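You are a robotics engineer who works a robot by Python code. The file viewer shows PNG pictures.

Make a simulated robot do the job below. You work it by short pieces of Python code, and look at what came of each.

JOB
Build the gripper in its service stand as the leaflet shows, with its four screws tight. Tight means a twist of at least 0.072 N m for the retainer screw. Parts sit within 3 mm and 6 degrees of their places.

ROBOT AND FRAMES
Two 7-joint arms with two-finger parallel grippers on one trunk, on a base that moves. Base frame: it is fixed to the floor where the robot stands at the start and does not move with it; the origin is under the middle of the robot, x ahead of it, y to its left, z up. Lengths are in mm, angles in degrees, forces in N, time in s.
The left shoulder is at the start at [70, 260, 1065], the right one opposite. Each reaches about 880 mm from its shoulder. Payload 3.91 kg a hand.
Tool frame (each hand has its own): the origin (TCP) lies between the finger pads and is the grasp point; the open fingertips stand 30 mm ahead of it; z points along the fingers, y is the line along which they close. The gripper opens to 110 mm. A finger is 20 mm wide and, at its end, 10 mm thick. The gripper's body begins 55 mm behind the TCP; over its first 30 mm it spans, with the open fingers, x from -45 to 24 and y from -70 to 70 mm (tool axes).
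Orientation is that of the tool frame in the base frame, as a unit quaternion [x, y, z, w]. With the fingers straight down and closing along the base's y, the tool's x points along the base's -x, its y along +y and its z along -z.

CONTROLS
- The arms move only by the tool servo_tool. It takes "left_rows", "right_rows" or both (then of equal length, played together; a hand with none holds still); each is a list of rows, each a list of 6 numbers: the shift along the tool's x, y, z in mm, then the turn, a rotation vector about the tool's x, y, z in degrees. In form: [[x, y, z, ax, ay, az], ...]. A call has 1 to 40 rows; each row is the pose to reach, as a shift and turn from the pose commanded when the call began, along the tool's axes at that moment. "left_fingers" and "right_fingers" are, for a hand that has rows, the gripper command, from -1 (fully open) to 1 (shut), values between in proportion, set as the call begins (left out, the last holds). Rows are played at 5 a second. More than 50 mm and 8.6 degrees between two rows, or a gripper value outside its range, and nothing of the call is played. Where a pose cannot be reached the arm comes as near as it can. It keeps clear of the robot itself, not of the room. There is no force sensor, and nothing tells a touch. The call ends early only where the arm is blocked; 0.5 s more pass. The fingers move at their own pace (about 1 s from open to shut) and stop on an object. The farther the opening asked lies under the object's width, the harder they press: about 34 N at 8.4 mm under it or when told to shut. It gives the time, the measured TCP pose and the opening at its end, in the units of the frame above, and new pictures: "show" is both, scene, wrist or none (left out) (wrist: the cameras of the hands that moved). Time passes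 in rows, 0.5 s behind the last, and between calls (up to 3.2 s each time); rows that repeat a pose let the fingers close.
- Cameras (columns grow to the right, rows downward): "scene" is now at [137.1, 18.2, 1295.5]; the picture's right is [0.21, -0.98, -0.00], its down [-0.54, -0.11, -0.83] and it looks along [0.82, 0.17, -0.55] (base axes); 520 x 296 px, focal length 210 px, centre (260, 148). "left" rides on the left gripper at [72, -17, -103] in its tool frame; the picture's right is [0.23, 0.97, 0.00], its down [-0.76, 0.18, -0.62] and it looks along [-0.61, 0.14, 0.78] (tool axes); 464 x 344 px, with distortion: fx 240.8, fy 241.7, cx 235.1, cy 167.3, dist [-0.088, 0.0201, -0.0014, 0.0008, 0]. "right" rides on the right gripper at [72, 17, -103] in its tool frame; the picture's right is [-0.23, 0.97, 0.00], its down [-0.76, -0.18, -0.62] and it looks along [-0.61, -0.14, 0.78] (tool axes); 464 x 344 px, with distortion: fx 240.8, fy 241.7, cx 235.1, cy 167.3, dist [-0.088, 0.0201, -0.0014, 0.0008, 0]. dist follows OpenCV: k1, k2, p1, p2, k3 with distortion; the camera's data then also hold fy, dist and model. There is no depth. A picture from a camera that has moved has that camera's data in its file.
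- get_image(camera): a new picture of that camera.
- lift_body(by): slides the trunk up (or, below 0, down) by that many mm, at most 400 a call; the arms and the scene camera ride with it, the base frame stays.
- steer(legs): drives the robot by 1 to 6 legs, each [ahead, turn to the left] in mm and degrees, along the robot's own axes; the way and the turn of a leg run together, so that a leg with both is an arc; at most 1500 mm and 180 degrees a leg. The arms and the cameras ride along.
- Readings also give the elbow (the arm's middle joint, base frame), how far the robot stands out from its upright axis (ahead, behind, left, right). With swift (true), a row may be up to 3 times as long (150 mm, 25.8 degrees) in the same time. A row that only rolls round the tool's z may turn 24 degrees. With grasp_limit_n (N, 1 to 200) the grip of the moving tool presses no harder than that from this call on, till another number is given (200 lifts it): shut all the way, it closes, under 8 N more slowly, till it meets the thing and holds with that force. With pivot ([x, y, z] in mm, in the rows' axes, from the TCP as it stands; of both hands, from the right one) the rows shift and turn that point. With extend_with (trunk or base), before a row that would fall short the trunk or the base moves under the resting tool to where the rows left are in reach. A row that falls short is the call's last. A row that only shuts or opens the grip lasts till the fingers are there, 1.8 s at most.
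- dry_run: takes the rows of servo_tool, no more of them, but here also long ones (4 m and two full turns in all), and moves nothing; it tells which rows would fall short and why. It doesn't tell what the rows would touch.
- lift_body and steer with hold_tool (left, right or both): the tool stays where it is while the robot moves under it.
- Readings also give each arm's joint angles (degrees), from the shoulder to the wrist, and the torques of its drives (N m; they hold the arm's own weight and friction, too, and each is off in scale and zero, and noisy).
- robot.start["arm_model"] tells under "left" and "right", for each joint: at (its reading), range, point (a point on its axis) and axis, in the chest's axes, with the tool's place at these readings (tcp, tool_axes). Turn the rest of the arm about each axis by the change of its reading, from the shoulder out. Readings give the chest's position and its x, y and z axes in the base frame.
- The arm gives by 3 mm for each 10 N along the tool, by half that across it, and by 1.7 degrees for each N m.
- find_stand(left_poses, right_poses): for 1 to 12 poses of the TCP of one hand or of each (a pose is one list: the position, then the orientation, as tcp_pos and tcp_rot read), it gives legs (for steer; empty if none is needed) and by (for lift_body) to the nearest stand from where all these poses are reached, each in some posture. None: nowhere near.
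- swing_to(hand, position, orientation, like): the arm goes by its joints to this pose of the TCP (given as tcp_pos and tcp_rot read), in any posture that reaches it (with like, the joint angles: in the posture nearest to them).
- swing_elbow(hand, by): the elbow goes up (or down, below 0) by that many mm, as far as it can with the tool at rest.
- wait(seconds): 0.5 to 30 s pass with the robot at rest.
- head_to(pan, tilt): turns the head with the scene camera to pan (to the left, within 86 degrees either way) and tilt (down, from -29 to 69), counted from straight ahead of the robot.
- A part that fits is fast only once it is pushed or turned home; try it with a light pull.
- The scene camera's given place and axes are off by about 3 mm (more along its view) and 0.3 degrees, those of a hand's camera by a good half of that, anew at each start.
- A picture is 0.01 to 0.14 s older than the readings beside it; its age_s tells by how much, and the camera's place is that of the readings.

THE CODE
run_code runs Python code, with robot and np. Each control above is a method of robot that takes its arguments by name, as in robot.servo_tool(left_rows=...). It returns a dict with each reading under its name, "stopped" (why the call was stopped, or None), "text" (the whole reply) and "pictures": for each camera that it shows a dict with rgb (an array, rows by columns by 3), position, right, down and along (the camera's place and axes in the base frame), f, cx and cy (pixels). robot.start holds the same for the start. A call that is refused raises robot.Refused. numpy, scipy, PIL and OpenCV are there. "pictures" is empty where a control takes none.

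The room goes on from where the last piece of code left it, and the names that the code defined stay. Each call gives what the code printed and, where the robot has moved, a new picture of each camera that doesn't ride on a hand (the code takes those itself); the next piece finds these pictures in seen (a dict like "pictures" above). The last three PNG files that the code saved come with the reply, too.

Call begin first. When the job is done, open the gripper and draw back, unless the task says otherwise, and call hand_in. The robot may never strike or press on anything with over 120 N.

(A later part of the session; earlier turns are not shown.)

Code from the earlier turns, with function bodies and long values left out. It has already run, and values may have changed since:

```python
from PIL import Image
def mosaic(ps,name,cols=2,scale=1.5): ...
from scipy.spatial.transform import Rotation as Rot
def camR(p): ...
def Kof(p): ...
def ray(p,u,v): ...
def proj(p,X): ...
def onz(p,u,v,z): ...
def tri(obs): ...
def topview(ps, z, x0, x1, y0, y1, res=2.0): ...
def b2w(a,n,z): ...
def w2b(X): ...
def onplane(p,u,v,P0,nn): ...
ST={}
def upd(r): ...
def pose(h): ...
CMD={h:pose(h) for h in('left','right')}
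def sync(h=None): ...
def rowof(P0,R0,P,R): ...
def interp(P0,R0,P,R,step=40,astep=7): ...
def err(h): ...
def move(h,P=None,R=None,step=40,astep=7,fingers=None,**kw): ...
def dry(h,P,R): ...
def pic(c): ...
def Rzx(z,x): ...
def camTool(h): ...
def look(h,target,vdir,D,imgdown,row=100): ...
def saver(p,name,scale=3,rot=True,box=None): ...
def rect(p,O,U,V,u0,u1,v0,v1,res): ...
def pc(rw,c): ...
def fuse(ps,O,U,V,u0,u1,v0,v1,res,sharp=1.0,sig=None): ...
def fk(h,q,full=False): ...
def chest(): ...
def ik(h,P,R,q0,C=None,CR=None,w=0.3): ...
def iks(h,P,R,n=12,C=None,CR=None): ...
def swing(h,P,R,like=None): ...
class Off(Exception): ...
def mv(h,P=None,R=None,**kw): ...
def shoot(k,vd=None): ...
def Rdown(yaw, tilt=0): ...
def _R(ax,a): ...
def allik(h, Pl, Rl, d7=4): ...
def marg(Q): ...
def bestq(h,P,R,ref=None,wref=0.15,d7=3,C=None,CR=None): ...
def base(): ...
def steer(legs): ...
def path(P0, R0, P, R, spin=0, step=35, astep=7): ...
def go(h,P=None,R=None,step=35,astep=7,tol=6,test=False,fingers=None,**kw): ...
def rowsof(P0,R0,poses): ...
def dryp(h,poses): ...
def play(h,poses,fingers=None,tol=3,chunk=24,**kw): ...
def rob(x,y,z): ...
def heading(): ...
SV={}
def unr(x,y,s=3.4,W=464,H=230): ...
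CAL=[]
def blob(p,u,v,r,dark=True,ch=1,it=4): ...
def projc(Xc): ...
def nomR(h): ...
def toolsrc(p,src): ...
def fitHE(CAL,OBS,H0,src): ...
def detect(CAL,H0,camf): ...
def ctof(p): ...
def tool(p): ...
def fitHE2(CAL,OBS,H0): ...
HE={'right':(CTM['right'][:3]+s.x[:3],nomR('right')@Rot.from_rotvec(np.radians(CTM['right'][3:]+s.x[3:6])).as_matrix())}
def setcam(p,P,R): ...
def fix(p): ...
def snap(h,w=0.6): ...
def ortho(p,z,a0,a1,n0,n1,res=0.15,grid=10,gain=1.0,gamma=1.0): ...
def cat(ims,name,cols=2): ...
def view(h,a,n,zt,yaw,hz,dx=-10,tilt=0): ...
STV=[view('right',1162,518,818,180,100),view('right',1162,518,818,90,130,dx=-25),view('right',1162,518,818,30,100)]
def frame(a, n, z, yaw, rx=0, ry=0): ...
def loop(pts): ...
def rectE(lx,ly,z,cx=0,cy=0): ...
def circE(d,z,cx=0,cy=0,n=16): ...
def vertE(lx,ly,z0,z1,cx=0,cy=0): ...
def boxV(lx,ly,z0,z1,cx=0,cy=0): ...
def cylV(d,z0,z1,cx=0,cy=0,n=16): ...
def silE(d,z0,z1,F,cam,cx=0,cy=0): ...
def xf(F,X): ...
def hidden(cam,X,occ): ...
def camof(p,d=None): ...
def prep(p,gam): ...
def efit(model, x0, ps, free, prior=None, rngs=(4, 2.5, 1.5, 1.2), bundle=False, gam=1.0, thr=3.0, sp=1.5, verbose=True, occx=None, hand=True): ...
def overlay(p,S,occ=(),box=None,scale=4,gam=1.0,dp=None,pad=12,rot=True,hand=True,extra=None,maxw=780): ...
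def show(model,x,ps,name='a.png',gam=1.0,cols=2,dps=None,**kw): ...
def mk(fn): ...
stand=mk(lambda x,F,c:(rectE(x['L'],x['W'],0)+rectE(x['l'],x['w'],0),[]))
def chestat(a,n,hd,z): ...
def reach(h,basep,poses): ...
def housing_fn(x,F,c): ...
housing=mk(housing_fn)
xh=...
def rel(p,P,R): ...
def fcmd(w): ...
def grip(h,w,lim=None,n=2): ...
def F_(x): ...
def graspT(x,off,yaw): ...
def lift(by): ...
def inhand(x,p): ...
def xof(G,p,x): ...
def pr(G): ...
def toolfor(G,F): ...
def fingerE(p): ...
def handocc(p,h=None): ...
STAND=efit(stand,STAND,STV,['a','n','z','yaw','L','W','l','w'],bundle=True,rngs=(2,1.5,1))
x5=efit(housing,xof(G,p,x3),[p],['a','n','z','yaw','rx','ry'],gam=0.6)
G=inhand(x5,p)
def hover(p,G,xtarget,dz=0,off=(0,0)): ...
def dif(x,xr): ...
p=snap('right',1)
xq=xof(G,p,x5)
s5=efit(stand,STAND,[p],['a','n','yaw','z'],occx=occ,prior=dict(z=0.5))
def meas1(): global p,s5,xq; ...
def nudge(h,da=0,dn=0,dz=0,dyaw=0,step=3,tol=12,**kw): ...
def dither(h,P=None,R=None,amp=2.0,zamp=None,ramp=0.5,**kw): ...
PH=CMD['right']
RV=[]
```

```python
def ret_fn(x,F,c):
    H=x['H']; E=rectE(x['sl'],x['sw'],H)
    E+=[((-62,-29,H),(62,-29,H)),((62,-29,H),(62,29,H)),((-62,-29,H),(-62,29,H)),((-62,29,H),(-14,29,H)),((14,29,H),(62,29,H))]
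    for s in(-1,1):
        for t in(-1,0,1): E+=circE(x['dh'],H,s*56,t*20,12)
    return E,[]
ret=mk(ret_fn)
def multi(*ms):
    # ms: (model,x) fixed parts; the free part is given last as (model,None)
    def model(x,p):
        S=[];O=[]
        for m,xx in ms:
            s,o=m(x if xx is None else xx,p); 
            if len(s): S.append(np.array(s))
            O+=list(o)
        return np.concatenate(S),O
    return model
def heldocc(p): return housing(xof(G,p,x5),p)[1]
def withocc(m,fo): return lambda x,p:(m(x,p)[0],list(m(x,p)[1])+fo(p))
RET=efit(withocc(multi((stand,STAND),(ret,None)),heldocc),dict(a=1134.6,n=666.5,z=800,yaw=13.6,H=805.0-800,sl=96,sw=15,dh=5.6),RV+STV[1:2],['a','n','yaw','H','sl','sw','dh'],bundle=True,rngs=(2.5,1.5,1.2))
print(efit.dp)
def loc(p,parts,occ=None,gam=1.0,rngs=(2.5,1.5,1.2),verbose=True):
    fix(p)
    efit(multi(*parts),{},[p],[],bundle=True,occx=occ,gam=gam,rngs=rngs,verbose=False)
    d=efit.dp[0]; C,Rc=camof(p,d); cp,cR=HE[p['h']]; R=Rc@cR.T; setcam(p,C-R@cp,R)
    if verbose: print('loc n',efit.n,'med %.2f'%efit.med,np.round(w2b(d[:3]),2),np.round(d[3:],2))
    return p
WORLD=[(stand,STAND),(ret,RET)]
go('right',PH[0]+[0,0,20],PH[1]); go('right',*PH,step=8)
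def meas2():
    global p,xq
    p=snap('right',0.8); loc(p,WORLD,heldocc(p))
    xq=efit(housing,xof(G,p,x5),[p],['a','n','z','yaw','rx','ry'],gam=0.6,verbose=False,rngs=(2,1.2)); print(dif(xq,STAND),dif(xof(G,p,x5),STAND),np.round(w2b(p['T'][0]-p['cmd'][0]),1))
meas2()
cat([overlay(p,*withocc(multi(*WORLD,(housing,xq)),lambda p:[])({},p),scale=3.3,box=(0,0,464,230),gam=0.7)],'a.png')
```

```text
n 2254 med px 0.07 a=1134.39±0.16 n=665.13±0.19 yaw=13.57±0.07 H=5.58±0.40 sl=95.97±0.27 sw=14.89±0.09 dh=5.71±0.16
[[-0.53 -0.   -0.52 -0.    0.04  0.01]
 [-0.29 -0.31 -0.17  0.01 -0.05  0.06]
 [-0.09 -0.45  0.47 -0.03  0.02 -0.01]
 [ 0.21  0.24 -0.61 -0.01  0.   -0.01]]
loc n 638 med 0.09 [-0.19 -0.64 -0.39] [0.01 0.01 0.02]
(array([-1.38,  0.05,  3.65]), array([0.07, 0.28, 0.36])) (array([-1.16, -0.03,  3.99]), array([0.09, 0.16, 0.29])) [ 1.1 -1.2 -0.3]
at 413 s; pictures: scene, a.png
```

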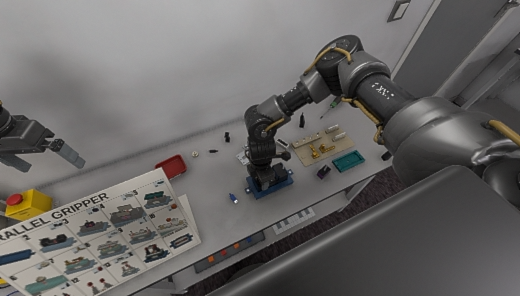

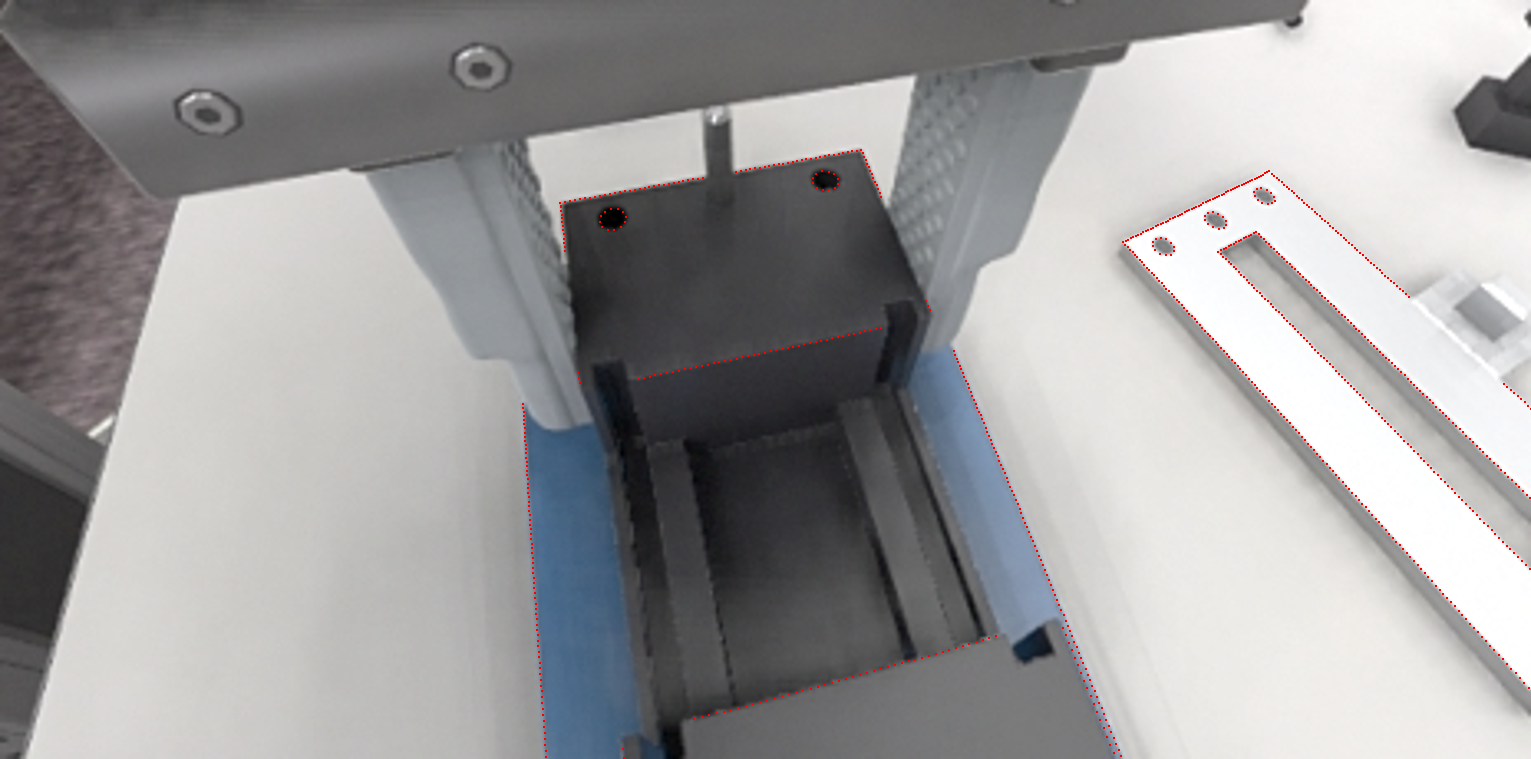

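```python
def corr(h,Fnow,Fdes,gain=1.0,rot=True,step=3,tilt=False,dz=None):
    P,R=CMD[h]; rv=Rot.from_matrix(Fdes[1]@Fnow[1].T).as_rotvec()*gain
    if not tilt: rv[:2]=0
    if not rot: rv[:]=0
    dR=Rot.from_rotvec(rv).as_matrix(); d=(Fdes[0]-Fnow[0])*gain
    if dz is not None: d[2]=dz
    Pn=P+d+(dR-np.eye(3))@(P-Fnow[0])
    return move(h,Pn,dR@R,step=step,tol=14)
G=inhand(xq,p); print(pr(G))
for i in range(6):
    corr('right',F_(xof(G,p,x5)),F_(dict(STAND,z=STAND['z']+1.5)),0.8); meas2()
    d,e=dif(xof(G,p,x5),STAND)
    if np.abs(d[:2]).max()<0.25 and abs(e[2])<0.15: break
```

```text
(array([37.84, -0.05, 45.85]), array([-0.01,  0.05, -0.07]))
loc n 571 med 0.07 [-0.31 -0.    0.34] [ 0.09 -0.07  0.02]
(array([-0.51,  0.09,  2.07]), array([ 0.02,  0.4 , -0.09])) (array([-0.48,  0.08,  2.13]), array([ 0.09,  0.36, -0.14])) [ 1. -1. -0.]
loc n 568 med 0.09 [-1.26  1.    0.45] [ 0.19 -0.05  0.06]
(array([ 0.66, -0.1 ,  1.29]), array([ 0.04,  0.52, -0.05])) (array([ 0.74, -0.13,  1.4 ]), array([ 0.13,  0.44, -0.11])) [ 1.8 -1.1 -0.2]
loc n 568 med 0.08 [-1.24  0.96  0.46] [ 0.2  -0.04  0.06]
(array([ 0.7 , -0.11,  1.48]), array([ 0.09,  0.42, -0.11])) (array([ 0.65, -0.11,  1.42]), array([ 0.13,  0.44, -0.12])) [ 2.4 -1.1 -0.2]
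loc n 616 med 0.10 [-0.93  0.22 -0.71] [ 0.11 -0.    0.05]
(array([-0.56,  0.63,  1.83]), array([ 0.  ,  0.44, -0.12])) (array([-0.5 ,  0.62,  1.92]), array([ 0.05,  0.39, -0.15])) [ 1.7 -0.3  0.2]
loc n 566 med 0.06 [-0.23  0.59  0.02] [ 0.07 -0.09  0.01]
(array([-0.06, -0.22,  1.27]), array([-0.21,  0.15,  0.43])) (array([-0.01, -0.23,  1.34]), array([-0.13,  0.11,  0.37])) [ 1.6 -0.8 -0.3]
loc n 568 med 0.11 [-0.83 -0.14 -0.01] [ 0.11 -0.    0.04]
(array([-0.06, -0.32,  1.53]), array([-0.3 ,  0.27, -0.05])) (array([ 0.03, -0.33,  1.65]), array([-0.19,  0.18, -0.12])) [ 1.6 -0.9 -0. ]
at 421 s; pictures: scene
```

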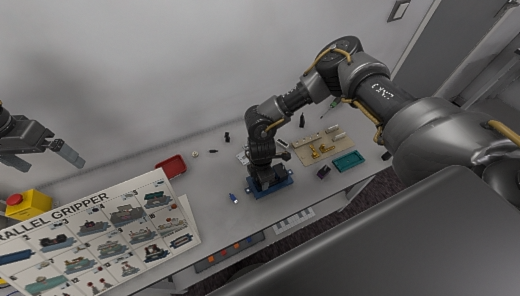

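```python
nudge('right',0,0.15,-4,step=2); meas2(); print(ST['right_joint torques'])
```

```text
loc n 632 med 0.11 [-0.25 -0.18 -0.33] [ 0.04 -0.01  0.01]
(array([ 0.6 , -0.05, -1.36]), array([-0.23, -0.12,  0.02])) (array([ 0.73, -0.08, -1.2 ]), array([-0.14, -0.22, -0.07])) [ 2.  -0.9  0.8]
[22.59, 1.29, 4.81, 2.44, -0.1, 0.07, 0.1]
at 422 s; pictures: scene
```

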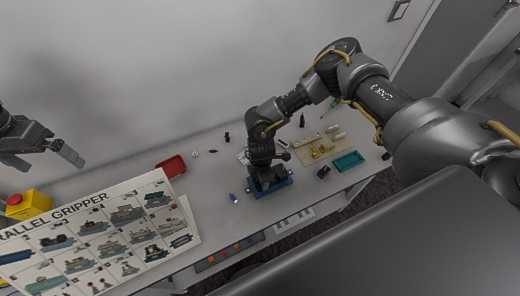

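```python
nudge('right',-0.8,0,-0.5,step=2); meas2(); nudge('right',0,0,-2.5,step=2); meas2(); print(ST['right_joint torques'])
```

```text
loc n 634 med 0.08 [-0.4  -0.2  -0.63] [ 0.05 -0.02  0.03]
(array([-0.67, -0.23, -2.62]), array([ 0.  ,  0.37, -0.05])) (array([-0.66, -0.23, -2.62]), array([ 0.06,  0.37, -0.09])) [ 1.9 -1.2  0.3]
loc n 637 med 0.08 [-0.47  0.3  -1.08] [ 0.05 -0.02  0.02]
(array([-0.75,  0.24, -5.07]), array([ 0.11,  0.11, -0.17])) (array([-0.93,  0.27, -5.32]), array([ 0.06,  0.26, -0.11])) [ 1.5 -0.7  0. ]
[23.83, 0.41, 4.92, 2.06, 0.0, -0.06, 0.01]
at 426 s; pictures: scene
```

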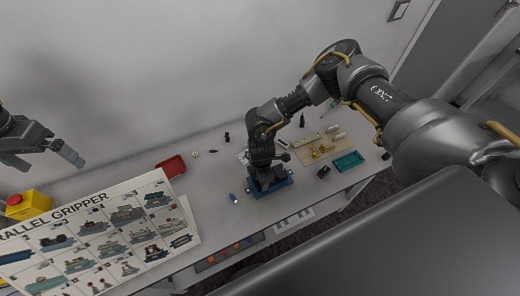

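```python
nudge('right',0.5,0,-3,step=2); meas2(); print(ST['right_joint torques'])
nudge('right',0,0,-2,step=2); meas2(); print(ST['right_joint torques'])
nudge('right',0,0,-2,step=2); meas2(); print(ST['right_joint torques'])
```

```text
loc n 695 med 0.09 [-0.59 -0.39 -0.15] [ 0.08 -0.02  0.03]
(array([-0.4 , -0.38, -8.18]), array([0.03, 0.35, 0.01])) (array([-0.39, -0.37, -8.2 ]), array([ 0.12,  0.32, -0.02])) [ 1.6 -1.4  0.2]
[23.11, 0.5, 4.77, 2.81, -0.06, 0.04, 0.07]
loc n 650 med 0.08 [-0.31  0.24 -0.37] [ 0.08 -0.06 -0.02]
(array([-0.58, -0.35, -8.78]), array([-0.11,  0.28, -0.02])) (array([-0.54, -0.35, -8.76]), array([-0.02,  0.23, -0.07])) [ 1.4 -1.2  1.6]
[21.82, -0.8, 4.95, 1.8, -0.21, 0.03, 0.15]
loc n 698 med 0.09 [-0.26  0.28 -0.34] [ 0.06 -0.07  0.02]
(array([-0.66, -0.19, -9.25]), array([-0.28,  0.55,  0.14])) (array([-0.37, -0.28, -8.9 ]), array([-0.04,  0.38, -0.04])) [ 1.7 -1.2  3.6]
[19.32, -0.57, 2.93, 1.68, -0.33, 0.03, 0.19]
at 429 s; pictures: scene
```

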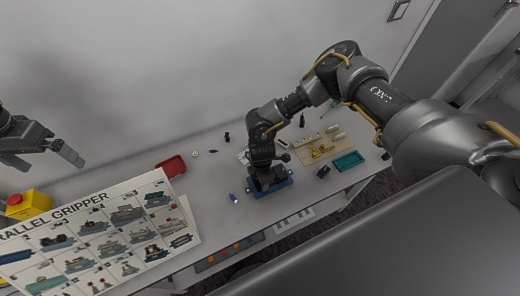

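```python
nudge('right',0,0,-3,step=2); meas2(); print(ST['right_joint torques'])
nudge('right',0,0,6.5,step=2); meas2(); print(ST['right_joint torques'])
nudge('right',0,0,2,step=2); meas2(); print(ST['right_joint torques'])
```

```text
loc n 696 med 0.07 [-0.45  0.21 -0.31] [ 0.1  -0.05  0.01]
(array([-0.72, -0.01, -9.11]), array([-0.24,  0.41,  0.25])) (array([-0.52, -0.07, -8.9 ]), array([-0.04,  0.35,  0.1 ])) [ 1.5 -1.1  6.5]
[16.37, -0.95, 2.61, 1.73, 0.34, 0.03, 0.25]
loc n 697 med 0.08 [-0.36  0.13 -0.24] [ 0.07 -0.05  0.  ]
(array([-0.9 , -0.09, -9.2 ]), array([-0.24,  0.45,  0.12])) (array([-0.61, -0.17, -8.86]), array([ 0.01,  0.31, -0.07])) [ 1.4 -1.1  0. ]
[22.97, 0.17, 4.54, 2.24, -0.01, -0.1, 0.05]
loc n 642 med 0.09 [-0.37 -0.44 -0.13] [ 0.06 -0.01  0.04]
(array([-1.03,  0.24, -7.56]), array([-0.16,  0.31, -0.  ])) (array([-0.82,  0.17, -7.31]), array([ 0.05,  0.25, -0.16])) [ 1.1 -0.7 -0.4]
[23.39, -0.21, 5.02, 2.85, -0.08, -0.02, 0.0]
at 434 s; pictures: scene
```

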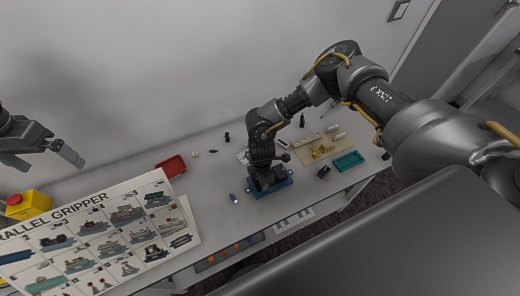

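```python
nudge('right',0.4,0,-3,step=2)
print(grip('right',76)); nudge('right',dz=60,step=15); grip('right',110)
SA,SN,SY=STAND['a'],STAND['n'],STAND['yaw']
V2=[view('right',SA,SN,847,90,65,dx=-35),view('right',SA,SN,847,180,55,dx=-20),view('right',SA,SN,847,270,65,dx=-35),view('right',SA,SN,847,150,75,dx=15),view('right',SA,SN,847,20,55,dx=-20)]
for q in V2: loc(q,WORLD,housing(dict(xh,a=SA,n=SN,z=809,yaw=SY),q)[1])
HOUS=efit(housing,dict(xh,a=SA,n=SN,z=809,yaw=SY,rx=0,ry=0),V2,['a','n','z','yaw','L','W','g2'],gam=0.6)
print(dif(HOUS,STAND))
cat([ortho(q,HOUS['z']+37.8,SA-45,SA+45,SN-36,SN+36,0.12,gamma=0.5,grid=5) for q in V2[:4]],'a.png')
```

```text
76.6
loc n 821 med 0.14 [-0.07 -0.43  0.08] [ 0.04 -0.02 -0.03]
loc n 462 med 0.20 [-0.06 -0.46 -0.44] [ 0.01  0.01 -0.01]
loc n 575 med 0.18 [ 0.17  0.24 -0.88] [ 0.03 -0.03  0.03]
loc n 649 med 0.17 [0.53 0.02 0.53] [-0.05 -0.   -0.01]
loc n 563 med 0.17 [-0.36 -0.12  0.11] [0.02 0.04 0.01]
n 1817 med px 0.24 a=1145.82±0.03 n=515.09±0.03 z=810.78±0.10 yaw=0.34±0.04 L=123.27±0.11 W=57.50±0.06 g2=23.60±0.05
(array([ 0.56,  0.15, -7.16]), array([ 0.  ,  0.  , -0.14]))
at 457 s; pictures: scene, a.png
```

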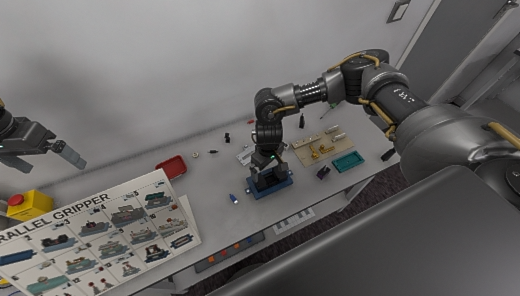

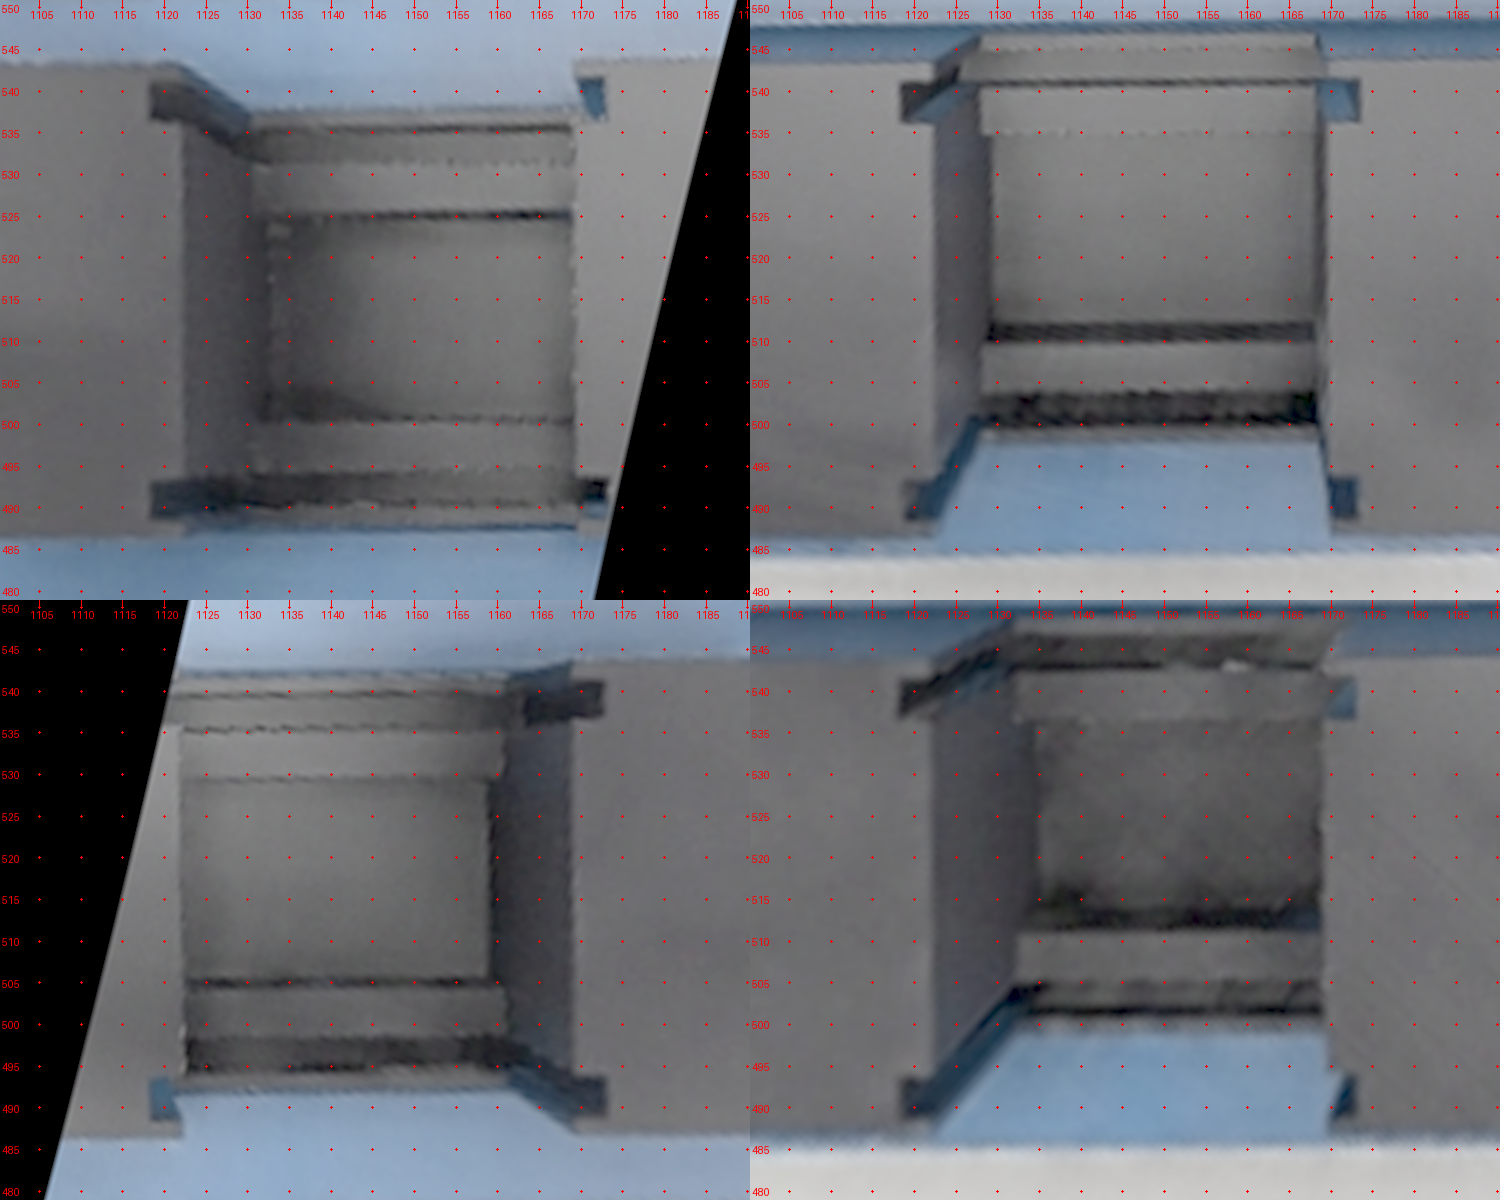

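```python
standO=mk(lambda x,F,c:(rectE(x['L'],x['W'],0),[]))
WORLD=[(standO,STAND),(ret,RET)]
def housing_fn(x,F,c):
    L,W,H,g2=124,58,38,x['g2']; E=[]; O=[]; gx,gi,go_=x['gx'],x['gi'],x['go']
    for s in(-1,1):
        E+=[((s*g2,-W/2,H),(s*L/2,-W/2,H)),((s*L/2,-W/2,H),(s*L/2,W/2,H)),((s*L/2,W/2,H),(s*g2,W/2,H)),((s*g2,-gi,H),(s*g2,gi,H))]
        for t in(-1,1):
            E+=circE(x['dh'],H,s*56,t*20,12)
            E+=[((s*g2,t*gi,H),(s*gx,t*gi,H)),((s*gx,t*gi,H),(s*gx,t*go_,H)),((s*g2,t*go_,H),(s*gx,t*go_,H))]
        O+=[boxV(L/2-gx,W,0,H,cx=s*(L/2+gx)/2),boxV(L/2-g2,2*gi,0,H,cx=s*(L/2+g2)/2),cylV(5.4,H,H+22,s*56,0,8)]
        if x.get('inner',0):
            E+=[((-g2,s*y,z),(g2,s*y,z)) for y,z in[(x['yi'],x['hl']),(gi,x['hl']),(29,x['hl'])]]
    O+=[boxV(L,W,0,9)]
    return E,O
housing=mk(housing_fn)
for q in V2: fix(q)
x0=dict(a=SA+0.3,n=SN,z=809.6,yaw=SY,rx=0,ry=0,g2=23.6,gx=27.5,gi=21.8,go=26.6,dh=4.7)
HOUS=efit(multi(*WORLD,(housing,None)),x0,V2,['a','n','z','yaw','g2','gx','gi','go','dh'],gam=0.7,bundle=True); print(efit.dp, dif(HOUS,STAND))
def applydp(ps):
    for q,d in zip(ps,efit.dp):
        C,Rc=camof(q,d); cp,cR=HE[q['h']]; R=Rc@cR.T; setcam(q,C-R@cp,R)
applydp(V2)
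y=efit(housing,dict(HOUS,inner=1,yi=14.7,hl=14),V2,['yi','hl'],gam=0.5,rngs=(3,2,1.5))
show(housing,y,[V2[1],V2[2]],gam=0.5,box=(150,20,330,150))
```

```text
n 3977 med px 0.16 a=1145.72±0.05 n=515.06±0.05 z=809.99±0.10 yaw=0.32±0.05 g2=23.71±0.04 gx=27.67±0.10 gi=21.43±0.14 go=26.63±0.12 dh=5.15±0.12
[[-0.21 -0.34  0.25  0.04  0.01 -0.01]
 [-0.01  0.25 -0.14 -0.05  0.04 -0.02]
 [ 0.46 -0.03 -0.64  0.    0.    0.08]
 [ 0.69 -0.5   0.47 -0.04  0.03  0.05]
 [-0.92  0.17  0.38  0.01 -0.02  0.01]] (array([ 0.46,  0.13, -7.95]), array([ 0.  ,  0.  , -0.16]))
n 2796 med px 0.20 yi=14.73±0.04 hl=11.47±0.11
at 457 s; pictures: a.png
```

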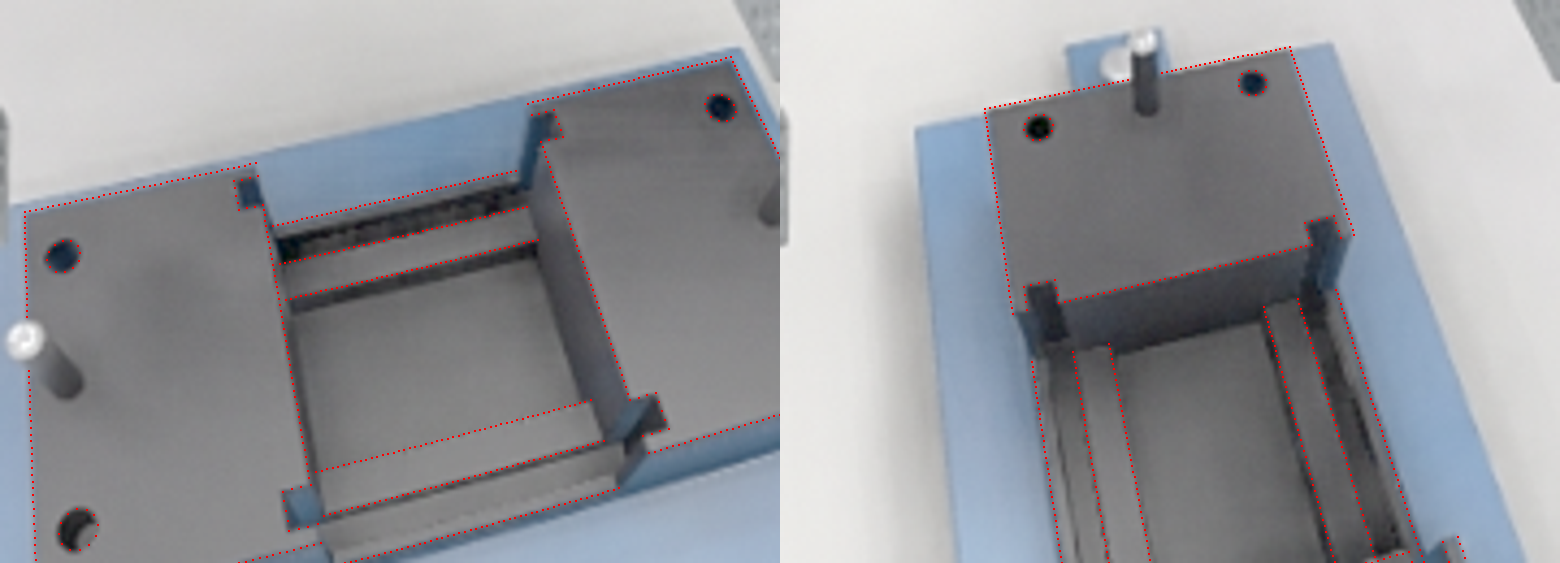

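```python
go('right',b2w(1250,480,950),Rdown(45))
MV=[view('right',1354,461,830,25,85,dx=-10),view('right',1354,461,830,115,85,dx=0),view('right',1354,461,830,205,85,dx=10)]
cat([ortho(q,832,1310,1400,425,500,0.17,gamma=0.7) for q in MV],'a.png',3)
```

```text
at 467 s; pictures: scene, a.png
```

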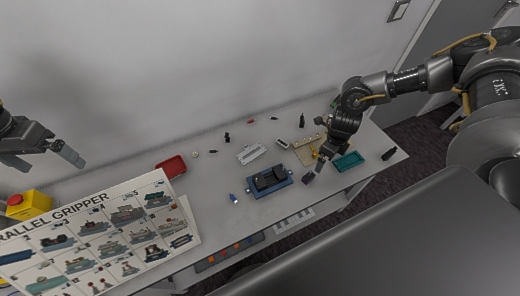

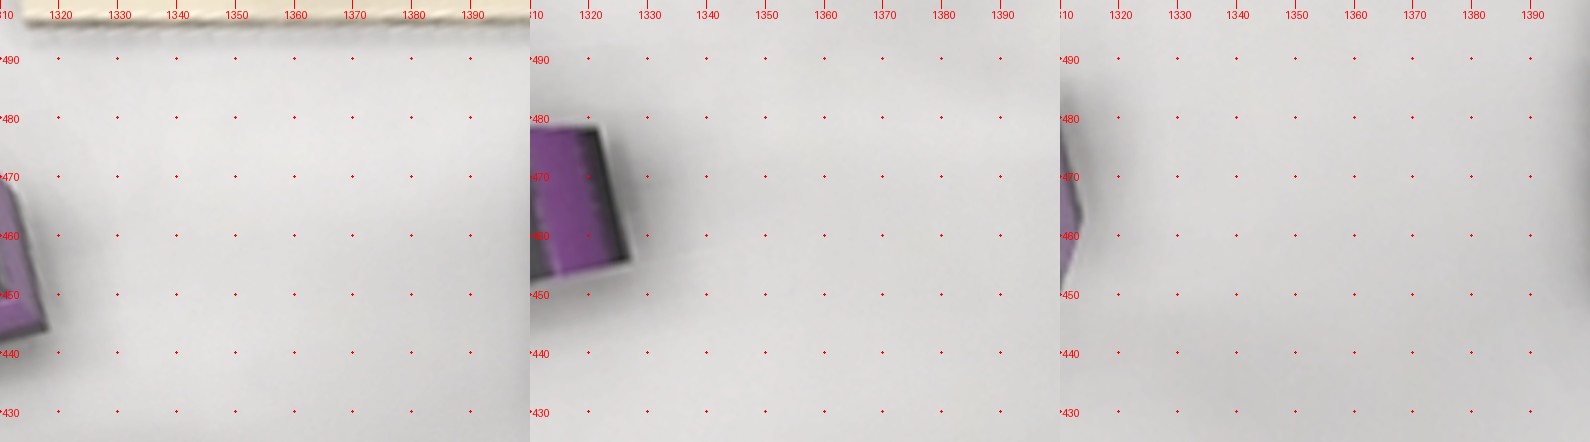

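```python
for q in MV+V2[-1:]: print(w2b(q['T'][0]),w2b(q['cmd'][0]),q['q'])
print('old motor top',w2b(onz(SV['teal'],*unr(400,575),832)))
ims=[Image.fromarray(q['rgb'][:230][::-1,::-1].copy()).resize((770,382)) for q in [V2[0],V2[-1]]+MV+[CAL[0]]]
cat(ims,'a.png')
```

```text
[1351.81  469.69  915.84] [1349.77  470.06  915.  ] [  74.3   63.1 -106.6  109.5  -62.9  -16.5  108.3]
[1356.3   460.91  915.2 ] [1354.  461.  915.] [  77.4   63.4 -112.8  110.5  -59.7  -16.6   18.9]
[1352.18  468.45  915.44] [1349.77  470.06  915.  ] [  83.6   61.3 -120.7  110.3  -56.3  -14.8  -69.5]
[1139.95  532.91  902.35] [1138.42  533.72  902.  ] [  73.2   30.3 -103.4  100.5  -70.9  -18.   139. ]
old motor top [1354.18  454.95  832.  ]
at 467 s; pictures: a.png
```

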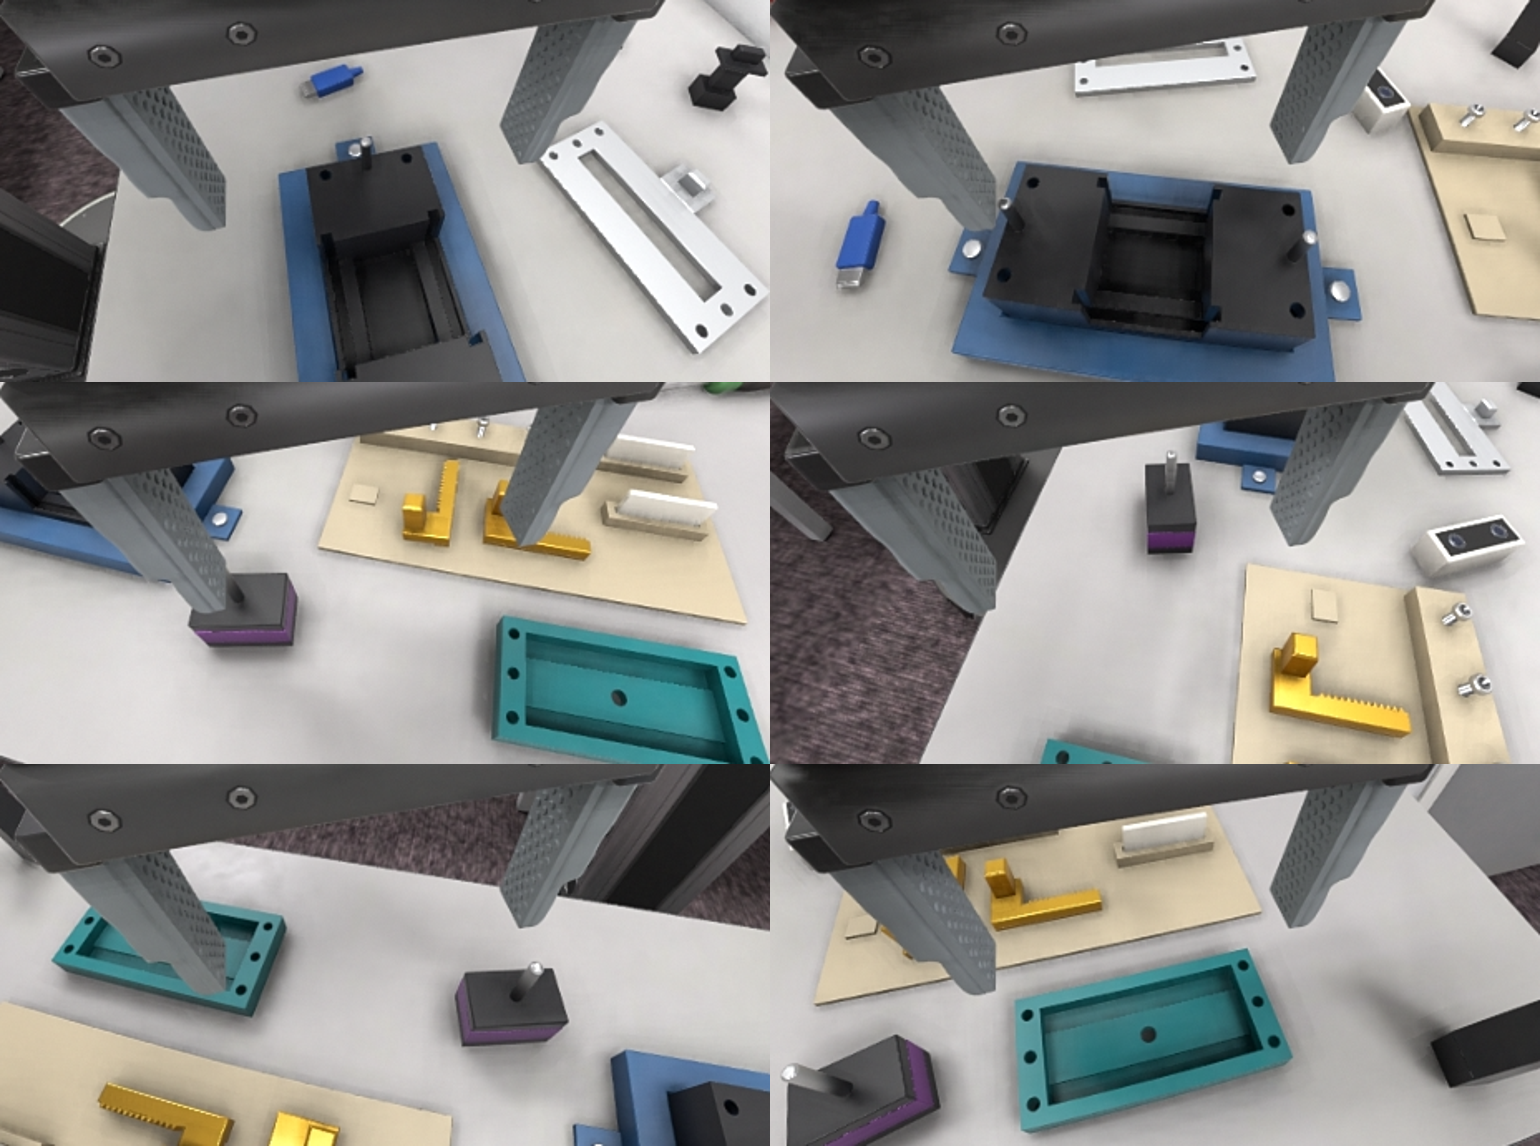

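```python
def px(x,y,w=770): return unr(x,y,w/464)
X,_=tri([(MV[1],*px(1171-770,453-382)),(MV[2],*px(537,968-764))]); print('shaft top',w2b(X),_)
c=w2b(X)
MV=[view('right',c[0],c[1],830,195,85,dx=5),view('right',c[0],c[1],830,105,85,dx=0),view('right',c[0],c[1],830,25,85,dx=0)]
def motor_fn(x,F,c):
    L,W,H=x['L'],x['W'],x['H']
    E=rectE(L,W,H)+rectE(L,W,0)+vertE(L,W,0,H)+silE(x['ds'],H+1,x['Hs']-3,F,c,x['sx'],0)
    return E,[boxV(L,W,0,H),cylV(x['ds']-0.5,H,x['Hs'],x['sx'],0,8)]
motor=mk(motor_fn)
cat([ortho(q,832,c[0]-45,c[0]+45,c[1]-40,c[1]+40,0.17,gamma=0.7) for q in MV],'a.png',3)
```

```text
shaft top [1285.07  459.17  867.05] [0.08, 0.08]
at 476 s; pictures: scene, a.png
```

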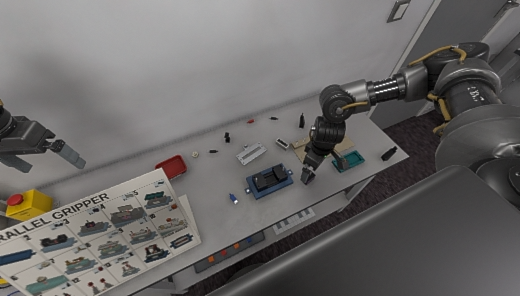

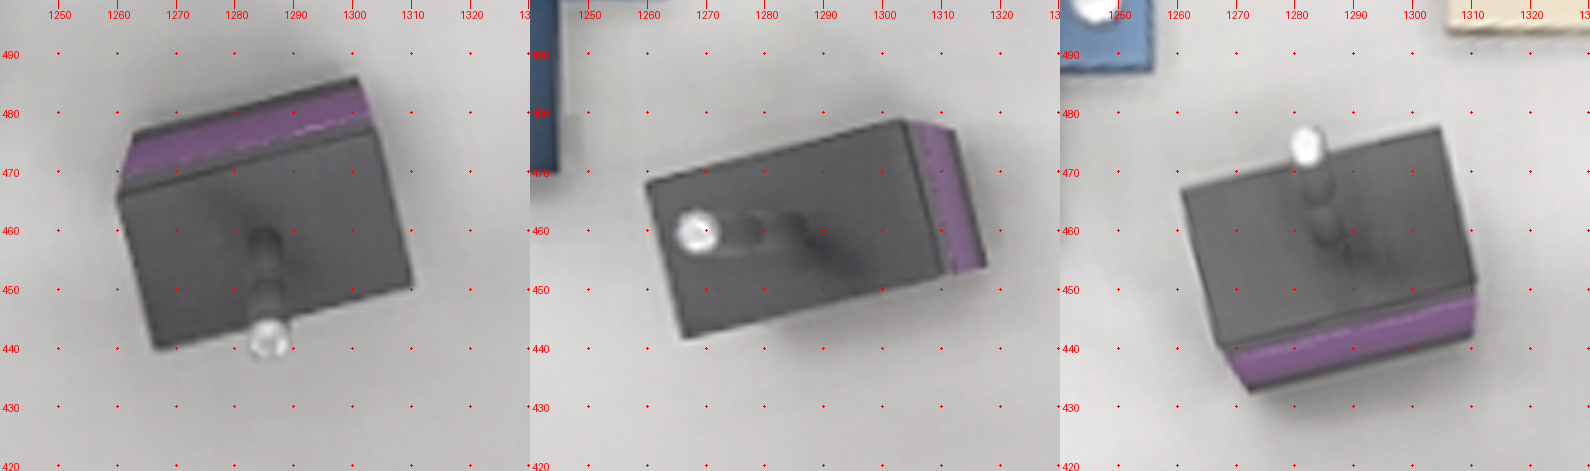

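```python
xm=efit(motor,dict(a=1285.3,n=459.3,z=800,yaw=13.8,L=45,W=27.5,H=32,ds=6,Hs=67.5,sx=0,rx=0,ry=0),MV,['a','n','z','yaw','L','W','H','ds','sx'],bundle=True,gam=0.7)
show(motor,xm,MV,gam=0.6,cols=3,dps=efit.dp,maxw=500)
```

```text
n 552 med px 0.08 a=1285.32±0.31 n=459.37±0.29 z=801.10±0.99 yaw=13.83±0.19 L=45.82±0.22 W=27.87±0.16 H=31.44±0.45 ds=4.09±0.38 sx=-0.35±0.26
at 476 s; pictures: a.png
```

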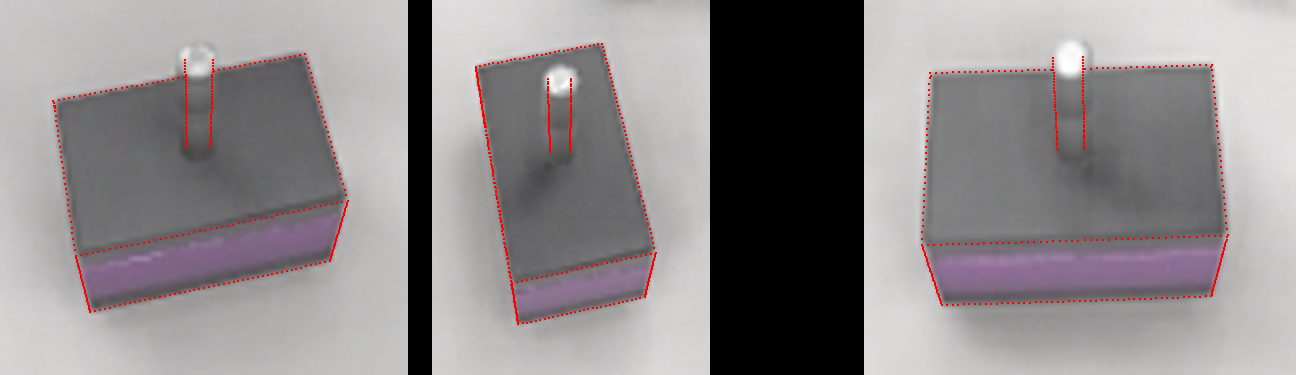

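```python
xm.update(L=46,W=28,H=32,ds=6,sx=0,z=800)
def approach(model,x,off,yaw,w,up=45,gam=0.7,free=('a','n','yaw'),h='right',rngs=(4,2.5,1.5,1.2),prior=None):
    P,R=graspT(x,off,yaw)
    go(h,P+[0,0,up],R,fingers=fcmd(w)); p=snap(h)
    x1=efit(model,x,[p],list(free),gam=gam,rngs=rngs,prior=prior)
    if abs(x1['a']-x['a'])+abs(x1['n']-x['n'])>5 or efit.med>0.4 or efit.n<25:
        show(model,x1,[p],gam=0.6); print('part not as expected'); raise Off()
    P,R=rel(p,*graspT(x1,off,yaw))
    go(h,P+[0,0,8],R,step=15); go(h,P,R,step=4); p2=snap(h)
    x2=efit(model,x1,[p2],list(free)+['z'],gam=gam,prior=dict(prior or {},z=1),rngs=(2.5,1.5,1.2))
    print('tool in part',F_(x2)[1].T@(p2['T'][0]-F_(x2)[0]),'want',off)
    return x2,p2
def hold(model,x,p,gam=0.7,free=('a','n','z','yaw','rx','ry'),G=None,prior=dict(rx=0.5,ry=0.5,z=1),rngs=(2.5,1.5,1.2),verbose=True):
    x0=dict(x) if G is None else xof(G,p,x); x0.setdefault('rx',0); x0.setdefault('ry',0)
    y=efit(model,x0,[p],list(free),gam=gam,prior=prior,rngs=rngs,verbose=verbose); G=inhand(y,p)
    if verbose: print('in hand',pr(G),p['w'])
    return y,G
x2,p2=approach(motor,xm,[0,0,46],90,50)
print(grip('right',0)); p3=snap('right'); x3,G=hold(motor,x2,p3)
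nudge('right',dz=70,step=15); p4=snap('right'); x4,G=hold(motor,x3,p4,G=G)
show(motor,x4,[p4],gam=0.6,pad=30)
```

```text
n 227 med px 0.12 a=1285.06±0.09 n=458.72±0.07 yaw=13.89±0.25
n 297 med px 0.14 a=1284.54±0.16 n=459.79±0.05 yaw=13.85±0.19 z=800.60±0.33
tool in part [ 0.26 -1.26 46.42] want [0, 0, 46]
27.2
n 201 med px 0.11 a=1284.12±0.20 n=457.85±0.15 z=800.91±0.36 yaw=14.09±0.29 rx=0.09±0.20 ry=0.11±0.22
in hand (array([-0.42, -0.25, 45.99]), array([ 0.13, -0.14, -0.12])) 27.2
n 201 med px 0.11 a=1285.05±0.19 n=458.53±0.14 z=869.90±0.35 yaw=13.93±0.29 rx=0.12±0.19 ry=0.15±0.21
in hand (array([-0.44, -0.24, 45.96]), array([ 0.13, -0.18,  0.08])) 27.2
at 486 s; pictures: scene, a.png
```

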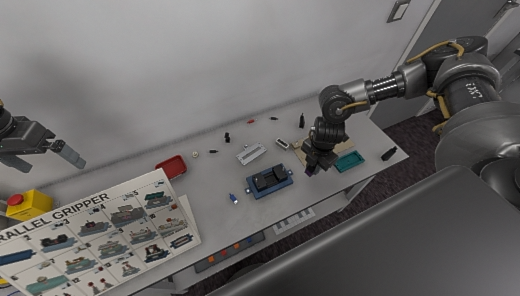

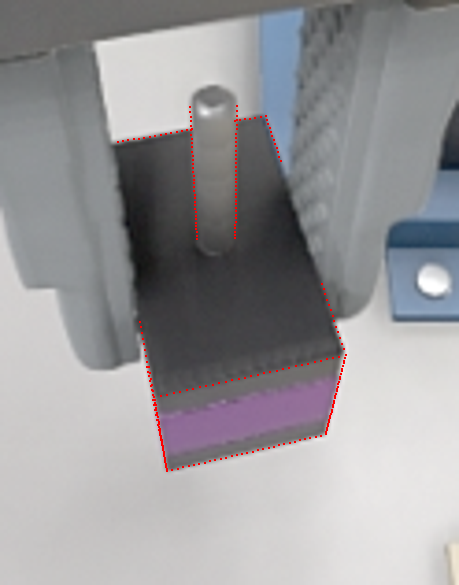

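```python
WORLD=[(standO,STAND),(ret,RET),(housing,HOUS)]
HD={}
def sethold(model,x,G,h='right',gam=0.7): HD.update(model=model,x=x,G=G,h=h,gam=gam)
def hx(p): return xof(HD['G'],p,HD['x'])
def meas(T,refit=False,quiet=False,w=0.7):
    global p
    p=snap(HD['h'],w); occ=HD['model'](hx(p),p)[1]
    loc(p,WORLD,occ,gam=0.7,verbose=False); n,med,dd=efit.n,efit.med,efit.dp[0]
    x=hx(p); d,e=dif(x,T); s=''
    if refit:
        y,G=hold(HD['model'],x,p,HD['gam'],verbose=False,rngs=(1.5,1.2)); s=' refit %s %s'%dif(y,T); HD['Gre']=G
    lag=w2b(p['T'][0]-p['cmd'][0])
    if not quiet: print('d',d,'e',e,'lag',np.round(lag,1),'J',ST[HD['h']+'_joint torques'][0:4],'n',n,'%.2f'%med,'sh %.1f'%np.linalg.norm(dd[:3]),s)
    return d,e,lag
def Fz(T,dz): return (F_(T)[0]+[0,0,dz],F_(T)[1])
def centre(T,dz,tol=0.3,atol=0.3,n=6,tilt=False,first=None):
    d,e,lag=first or meas(T)
    for i in range(n):
        if np.abs(d[:2]).max()<tol and abs(e[2])<atol and abs(d[2]-dz)<1.0: break
        big=np.abs(np.r_[d[:2],d[2]-dz]).max()>1.2
        corr(HD['h'],F_(hx(p)),Fz(T,dz),1.0 if big else 0.7,tilt=tilt,step=6 if big else 3); d,e,lag=meas(T)
    return d,e,lag
def bring(T,dz,up=40):
    P,R=toolfor(HD['G'],Fz(T,dz)); h=HD['h']
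    go(h,P+[0,0,up],R); meas(T)
    corr(h,F_(hx(p)),Fz(T,dz+4),1.0,step=10,tilt=True)
def lower(T,zgoal,step=3,gain=0.5,maxlag=3.0,refit=False,lag0=None):
    h=HD['h']; x=hx(p); d,e=dif(x,T); 
    if lag0 is None: lag0=w2b(p['T'][0]-p['cmd'][0])[2]
    for i in range(30):
        dz=-min(step,max(1.5,d[2]-zgoal+1))
        corr(h,F_(hx(p)),Fz(T,0),gain,dz=dz,step=2); d,e,lag=meas(T,refit)
        if lag[2]-lag0>maxlag or d[2]<zgoal: break
    print('lag0',round(lag0,1)); return d,e,lag
def look_now(name='a.png',extra=(),gam=0.6,box=(110,20,360,215),scale=4):
    cat([overlay(p,*multi(*WORLD,(HD['model'],hx(p)),*extra)({},p),scale=scale,box=box,gam=gam)],name)
sethold(motor,x4,G)
nudge('right',dz=35,step=20)
TM=dict(HOUS,z=816)
bring(TM,35); centre(TM,35); look_now()
```

```text
d [ 1.03 -0.98 75.63] e [-0.23  0.07  0.22] lag [ 1.1 -0.8  0.6] J [22.27, 1.64, 5.62, 3.01] n 725 0.13 sh 0.3 
d [ 0.71 -0.7  38.34] e [ 0.28 -0.14  0.19] lag [ 1.7 -1.7 -0. ] J [22.8, 1.39, 5.45, 3.29] n 863 0.14 sh 0.6 
d [-0.07  0.1  35.57] e [ 0.25 -0.07 -0.33] lag [ 1.7 -1.6  0.5] J [22.12, 1.03, 5.09, 3.2] n 867 0.14 sh 0.5 
d [-0.05  0.24 35.15] e [ 0.25 -0.07 -0.33] lag [ 1.6 -1.4  0.5] J [22.51, 0.39, 5.52, 2.9] n 849 0.13 sh 0.5 
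d [-0.01  0.38 35.04] e [ 0.16 -0.13  0.19] lag [ 1.6 -1.   0.5] J [22.36, 1.08, 5.49, 2.21] n 867 0.15 sh 0.5 
d [-0.01  0.42 35.05] e [ 0.17 -0.14  0.19] lag [ 1.6 -0.7  0.6] J [22.73, 1.16, 5.58, 3.22] n 866 0.15 sh 0.5 
d [ 0.53 -0.38 35.18] e [ 0.19 -0.15  0.17] lag [ 2.1 -1.2  0.7] J [21.57, 0.73, 5.57, 2.98] n 850 0.12 sh 0.8 
d [ 0.21 -0.12 34.89] e [ 0.13 -0.15 -0.31] lag [ 2.2 -1.2  0.6] J [22.12, 0.93, 5.28, 2.27] n 868 0.17 sh 0.8
at 498 s; pictures: scene, a.png
```

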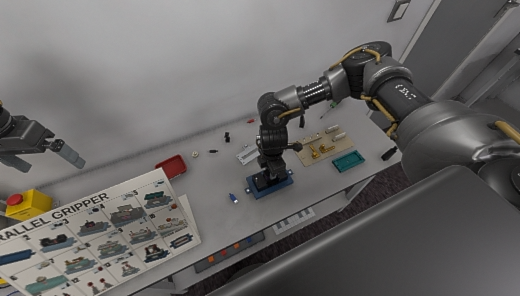

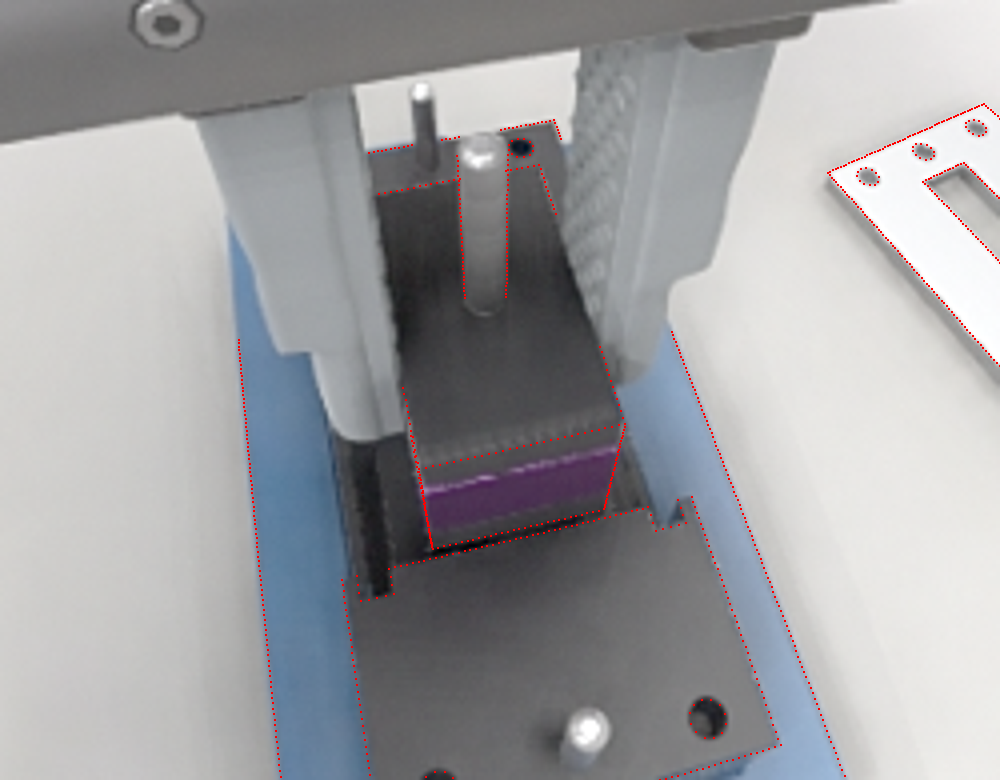

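```python
lower(TM,-3,step=4);
```

```text
d [-0.57  0.89 30.84] e [ 0.16 -0.15 -0.33] lag [ 1.5 -0.3  0.5] J [22.63, 1.25, 5.62, 3.46] n 859 0.14 sh 0.5 
d [-0.1  -0.13 26.85] e [ 0.12 -0.13  0.15] lag [ 1.7 -0.8  0.5] J [22.33, 0.91, 5.14, 2.7] n 870 0.14 sh 0.8 
d [-0.12  0.48 22.38] e [ 0.18 -0.11  0.16] lag [ 1.6 -0.3  0. ] J [22.49, 1.74, 5.35, 2.83] n 870 0.13 sh 0.5 
d [-0.48  0.16 18.8 ] e [ 0.12 -0.12  0.16] lag [ 1.2 -0.3  0.5] J [21.98, 0.86, 5.11, 3.04] n 886 0.13 sh 0.7 
d [-0.02 -1.03 14.06] e [ 0.17 -0.15  0.16] lag [ 1.4 -1.5 -0.3] J [21.92, 1.0, 5.21, 2.52] n 894 0.12 sh 0.5 
d [-0.08  0.01 10.21] e [ 0.19 -0.07 -0.35] lag [ 1.4 -1.  -0.1] J [22.54, 1.08, 5.67, 2.92] n 901 0.14 sh 0.5 
d [-0.01 -0.38  6.58] e [ 0.17  0.04 -0.26] lag [ 1.5 -1.4  0.2] J [21.88, 2.21, 4.21, 2.4] n 901 0.12 sh 0.5 
d [-0.06  0.54  3.  ] e [0.11 0.26 0.17] lag [ 1.6 -0.6  0.7] J [21.81, 2.46, 4.46, 1.77] n 905 0.13 sh 0.5 
d [-0.04  0.43 -0.2 ] e [0.15 0.16 0.17] lag [ 1.5 -0.4  1.5] J [22.1, 2.77, 4.22, 2.23] n 916 0.12 sh 0.9 
d [-0.01  0.11 -2.07] e [0.23 0.06 0.17] lag [ 1.5 -0.6  3.4] J [18.74, 1.24, 3.88, 2.85] n 900 0.11 sh 0.5 
d [-0.09  0.08 -2.07] e [ 0.18  0.11 -0.29] lag [ 1.4 -0.6  5.3] J [18.3, 1.46, 3.81, 1.67] n 896 0.11 sh 0.6 
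lag0 0.6
at 515 s; pictures: scene
```

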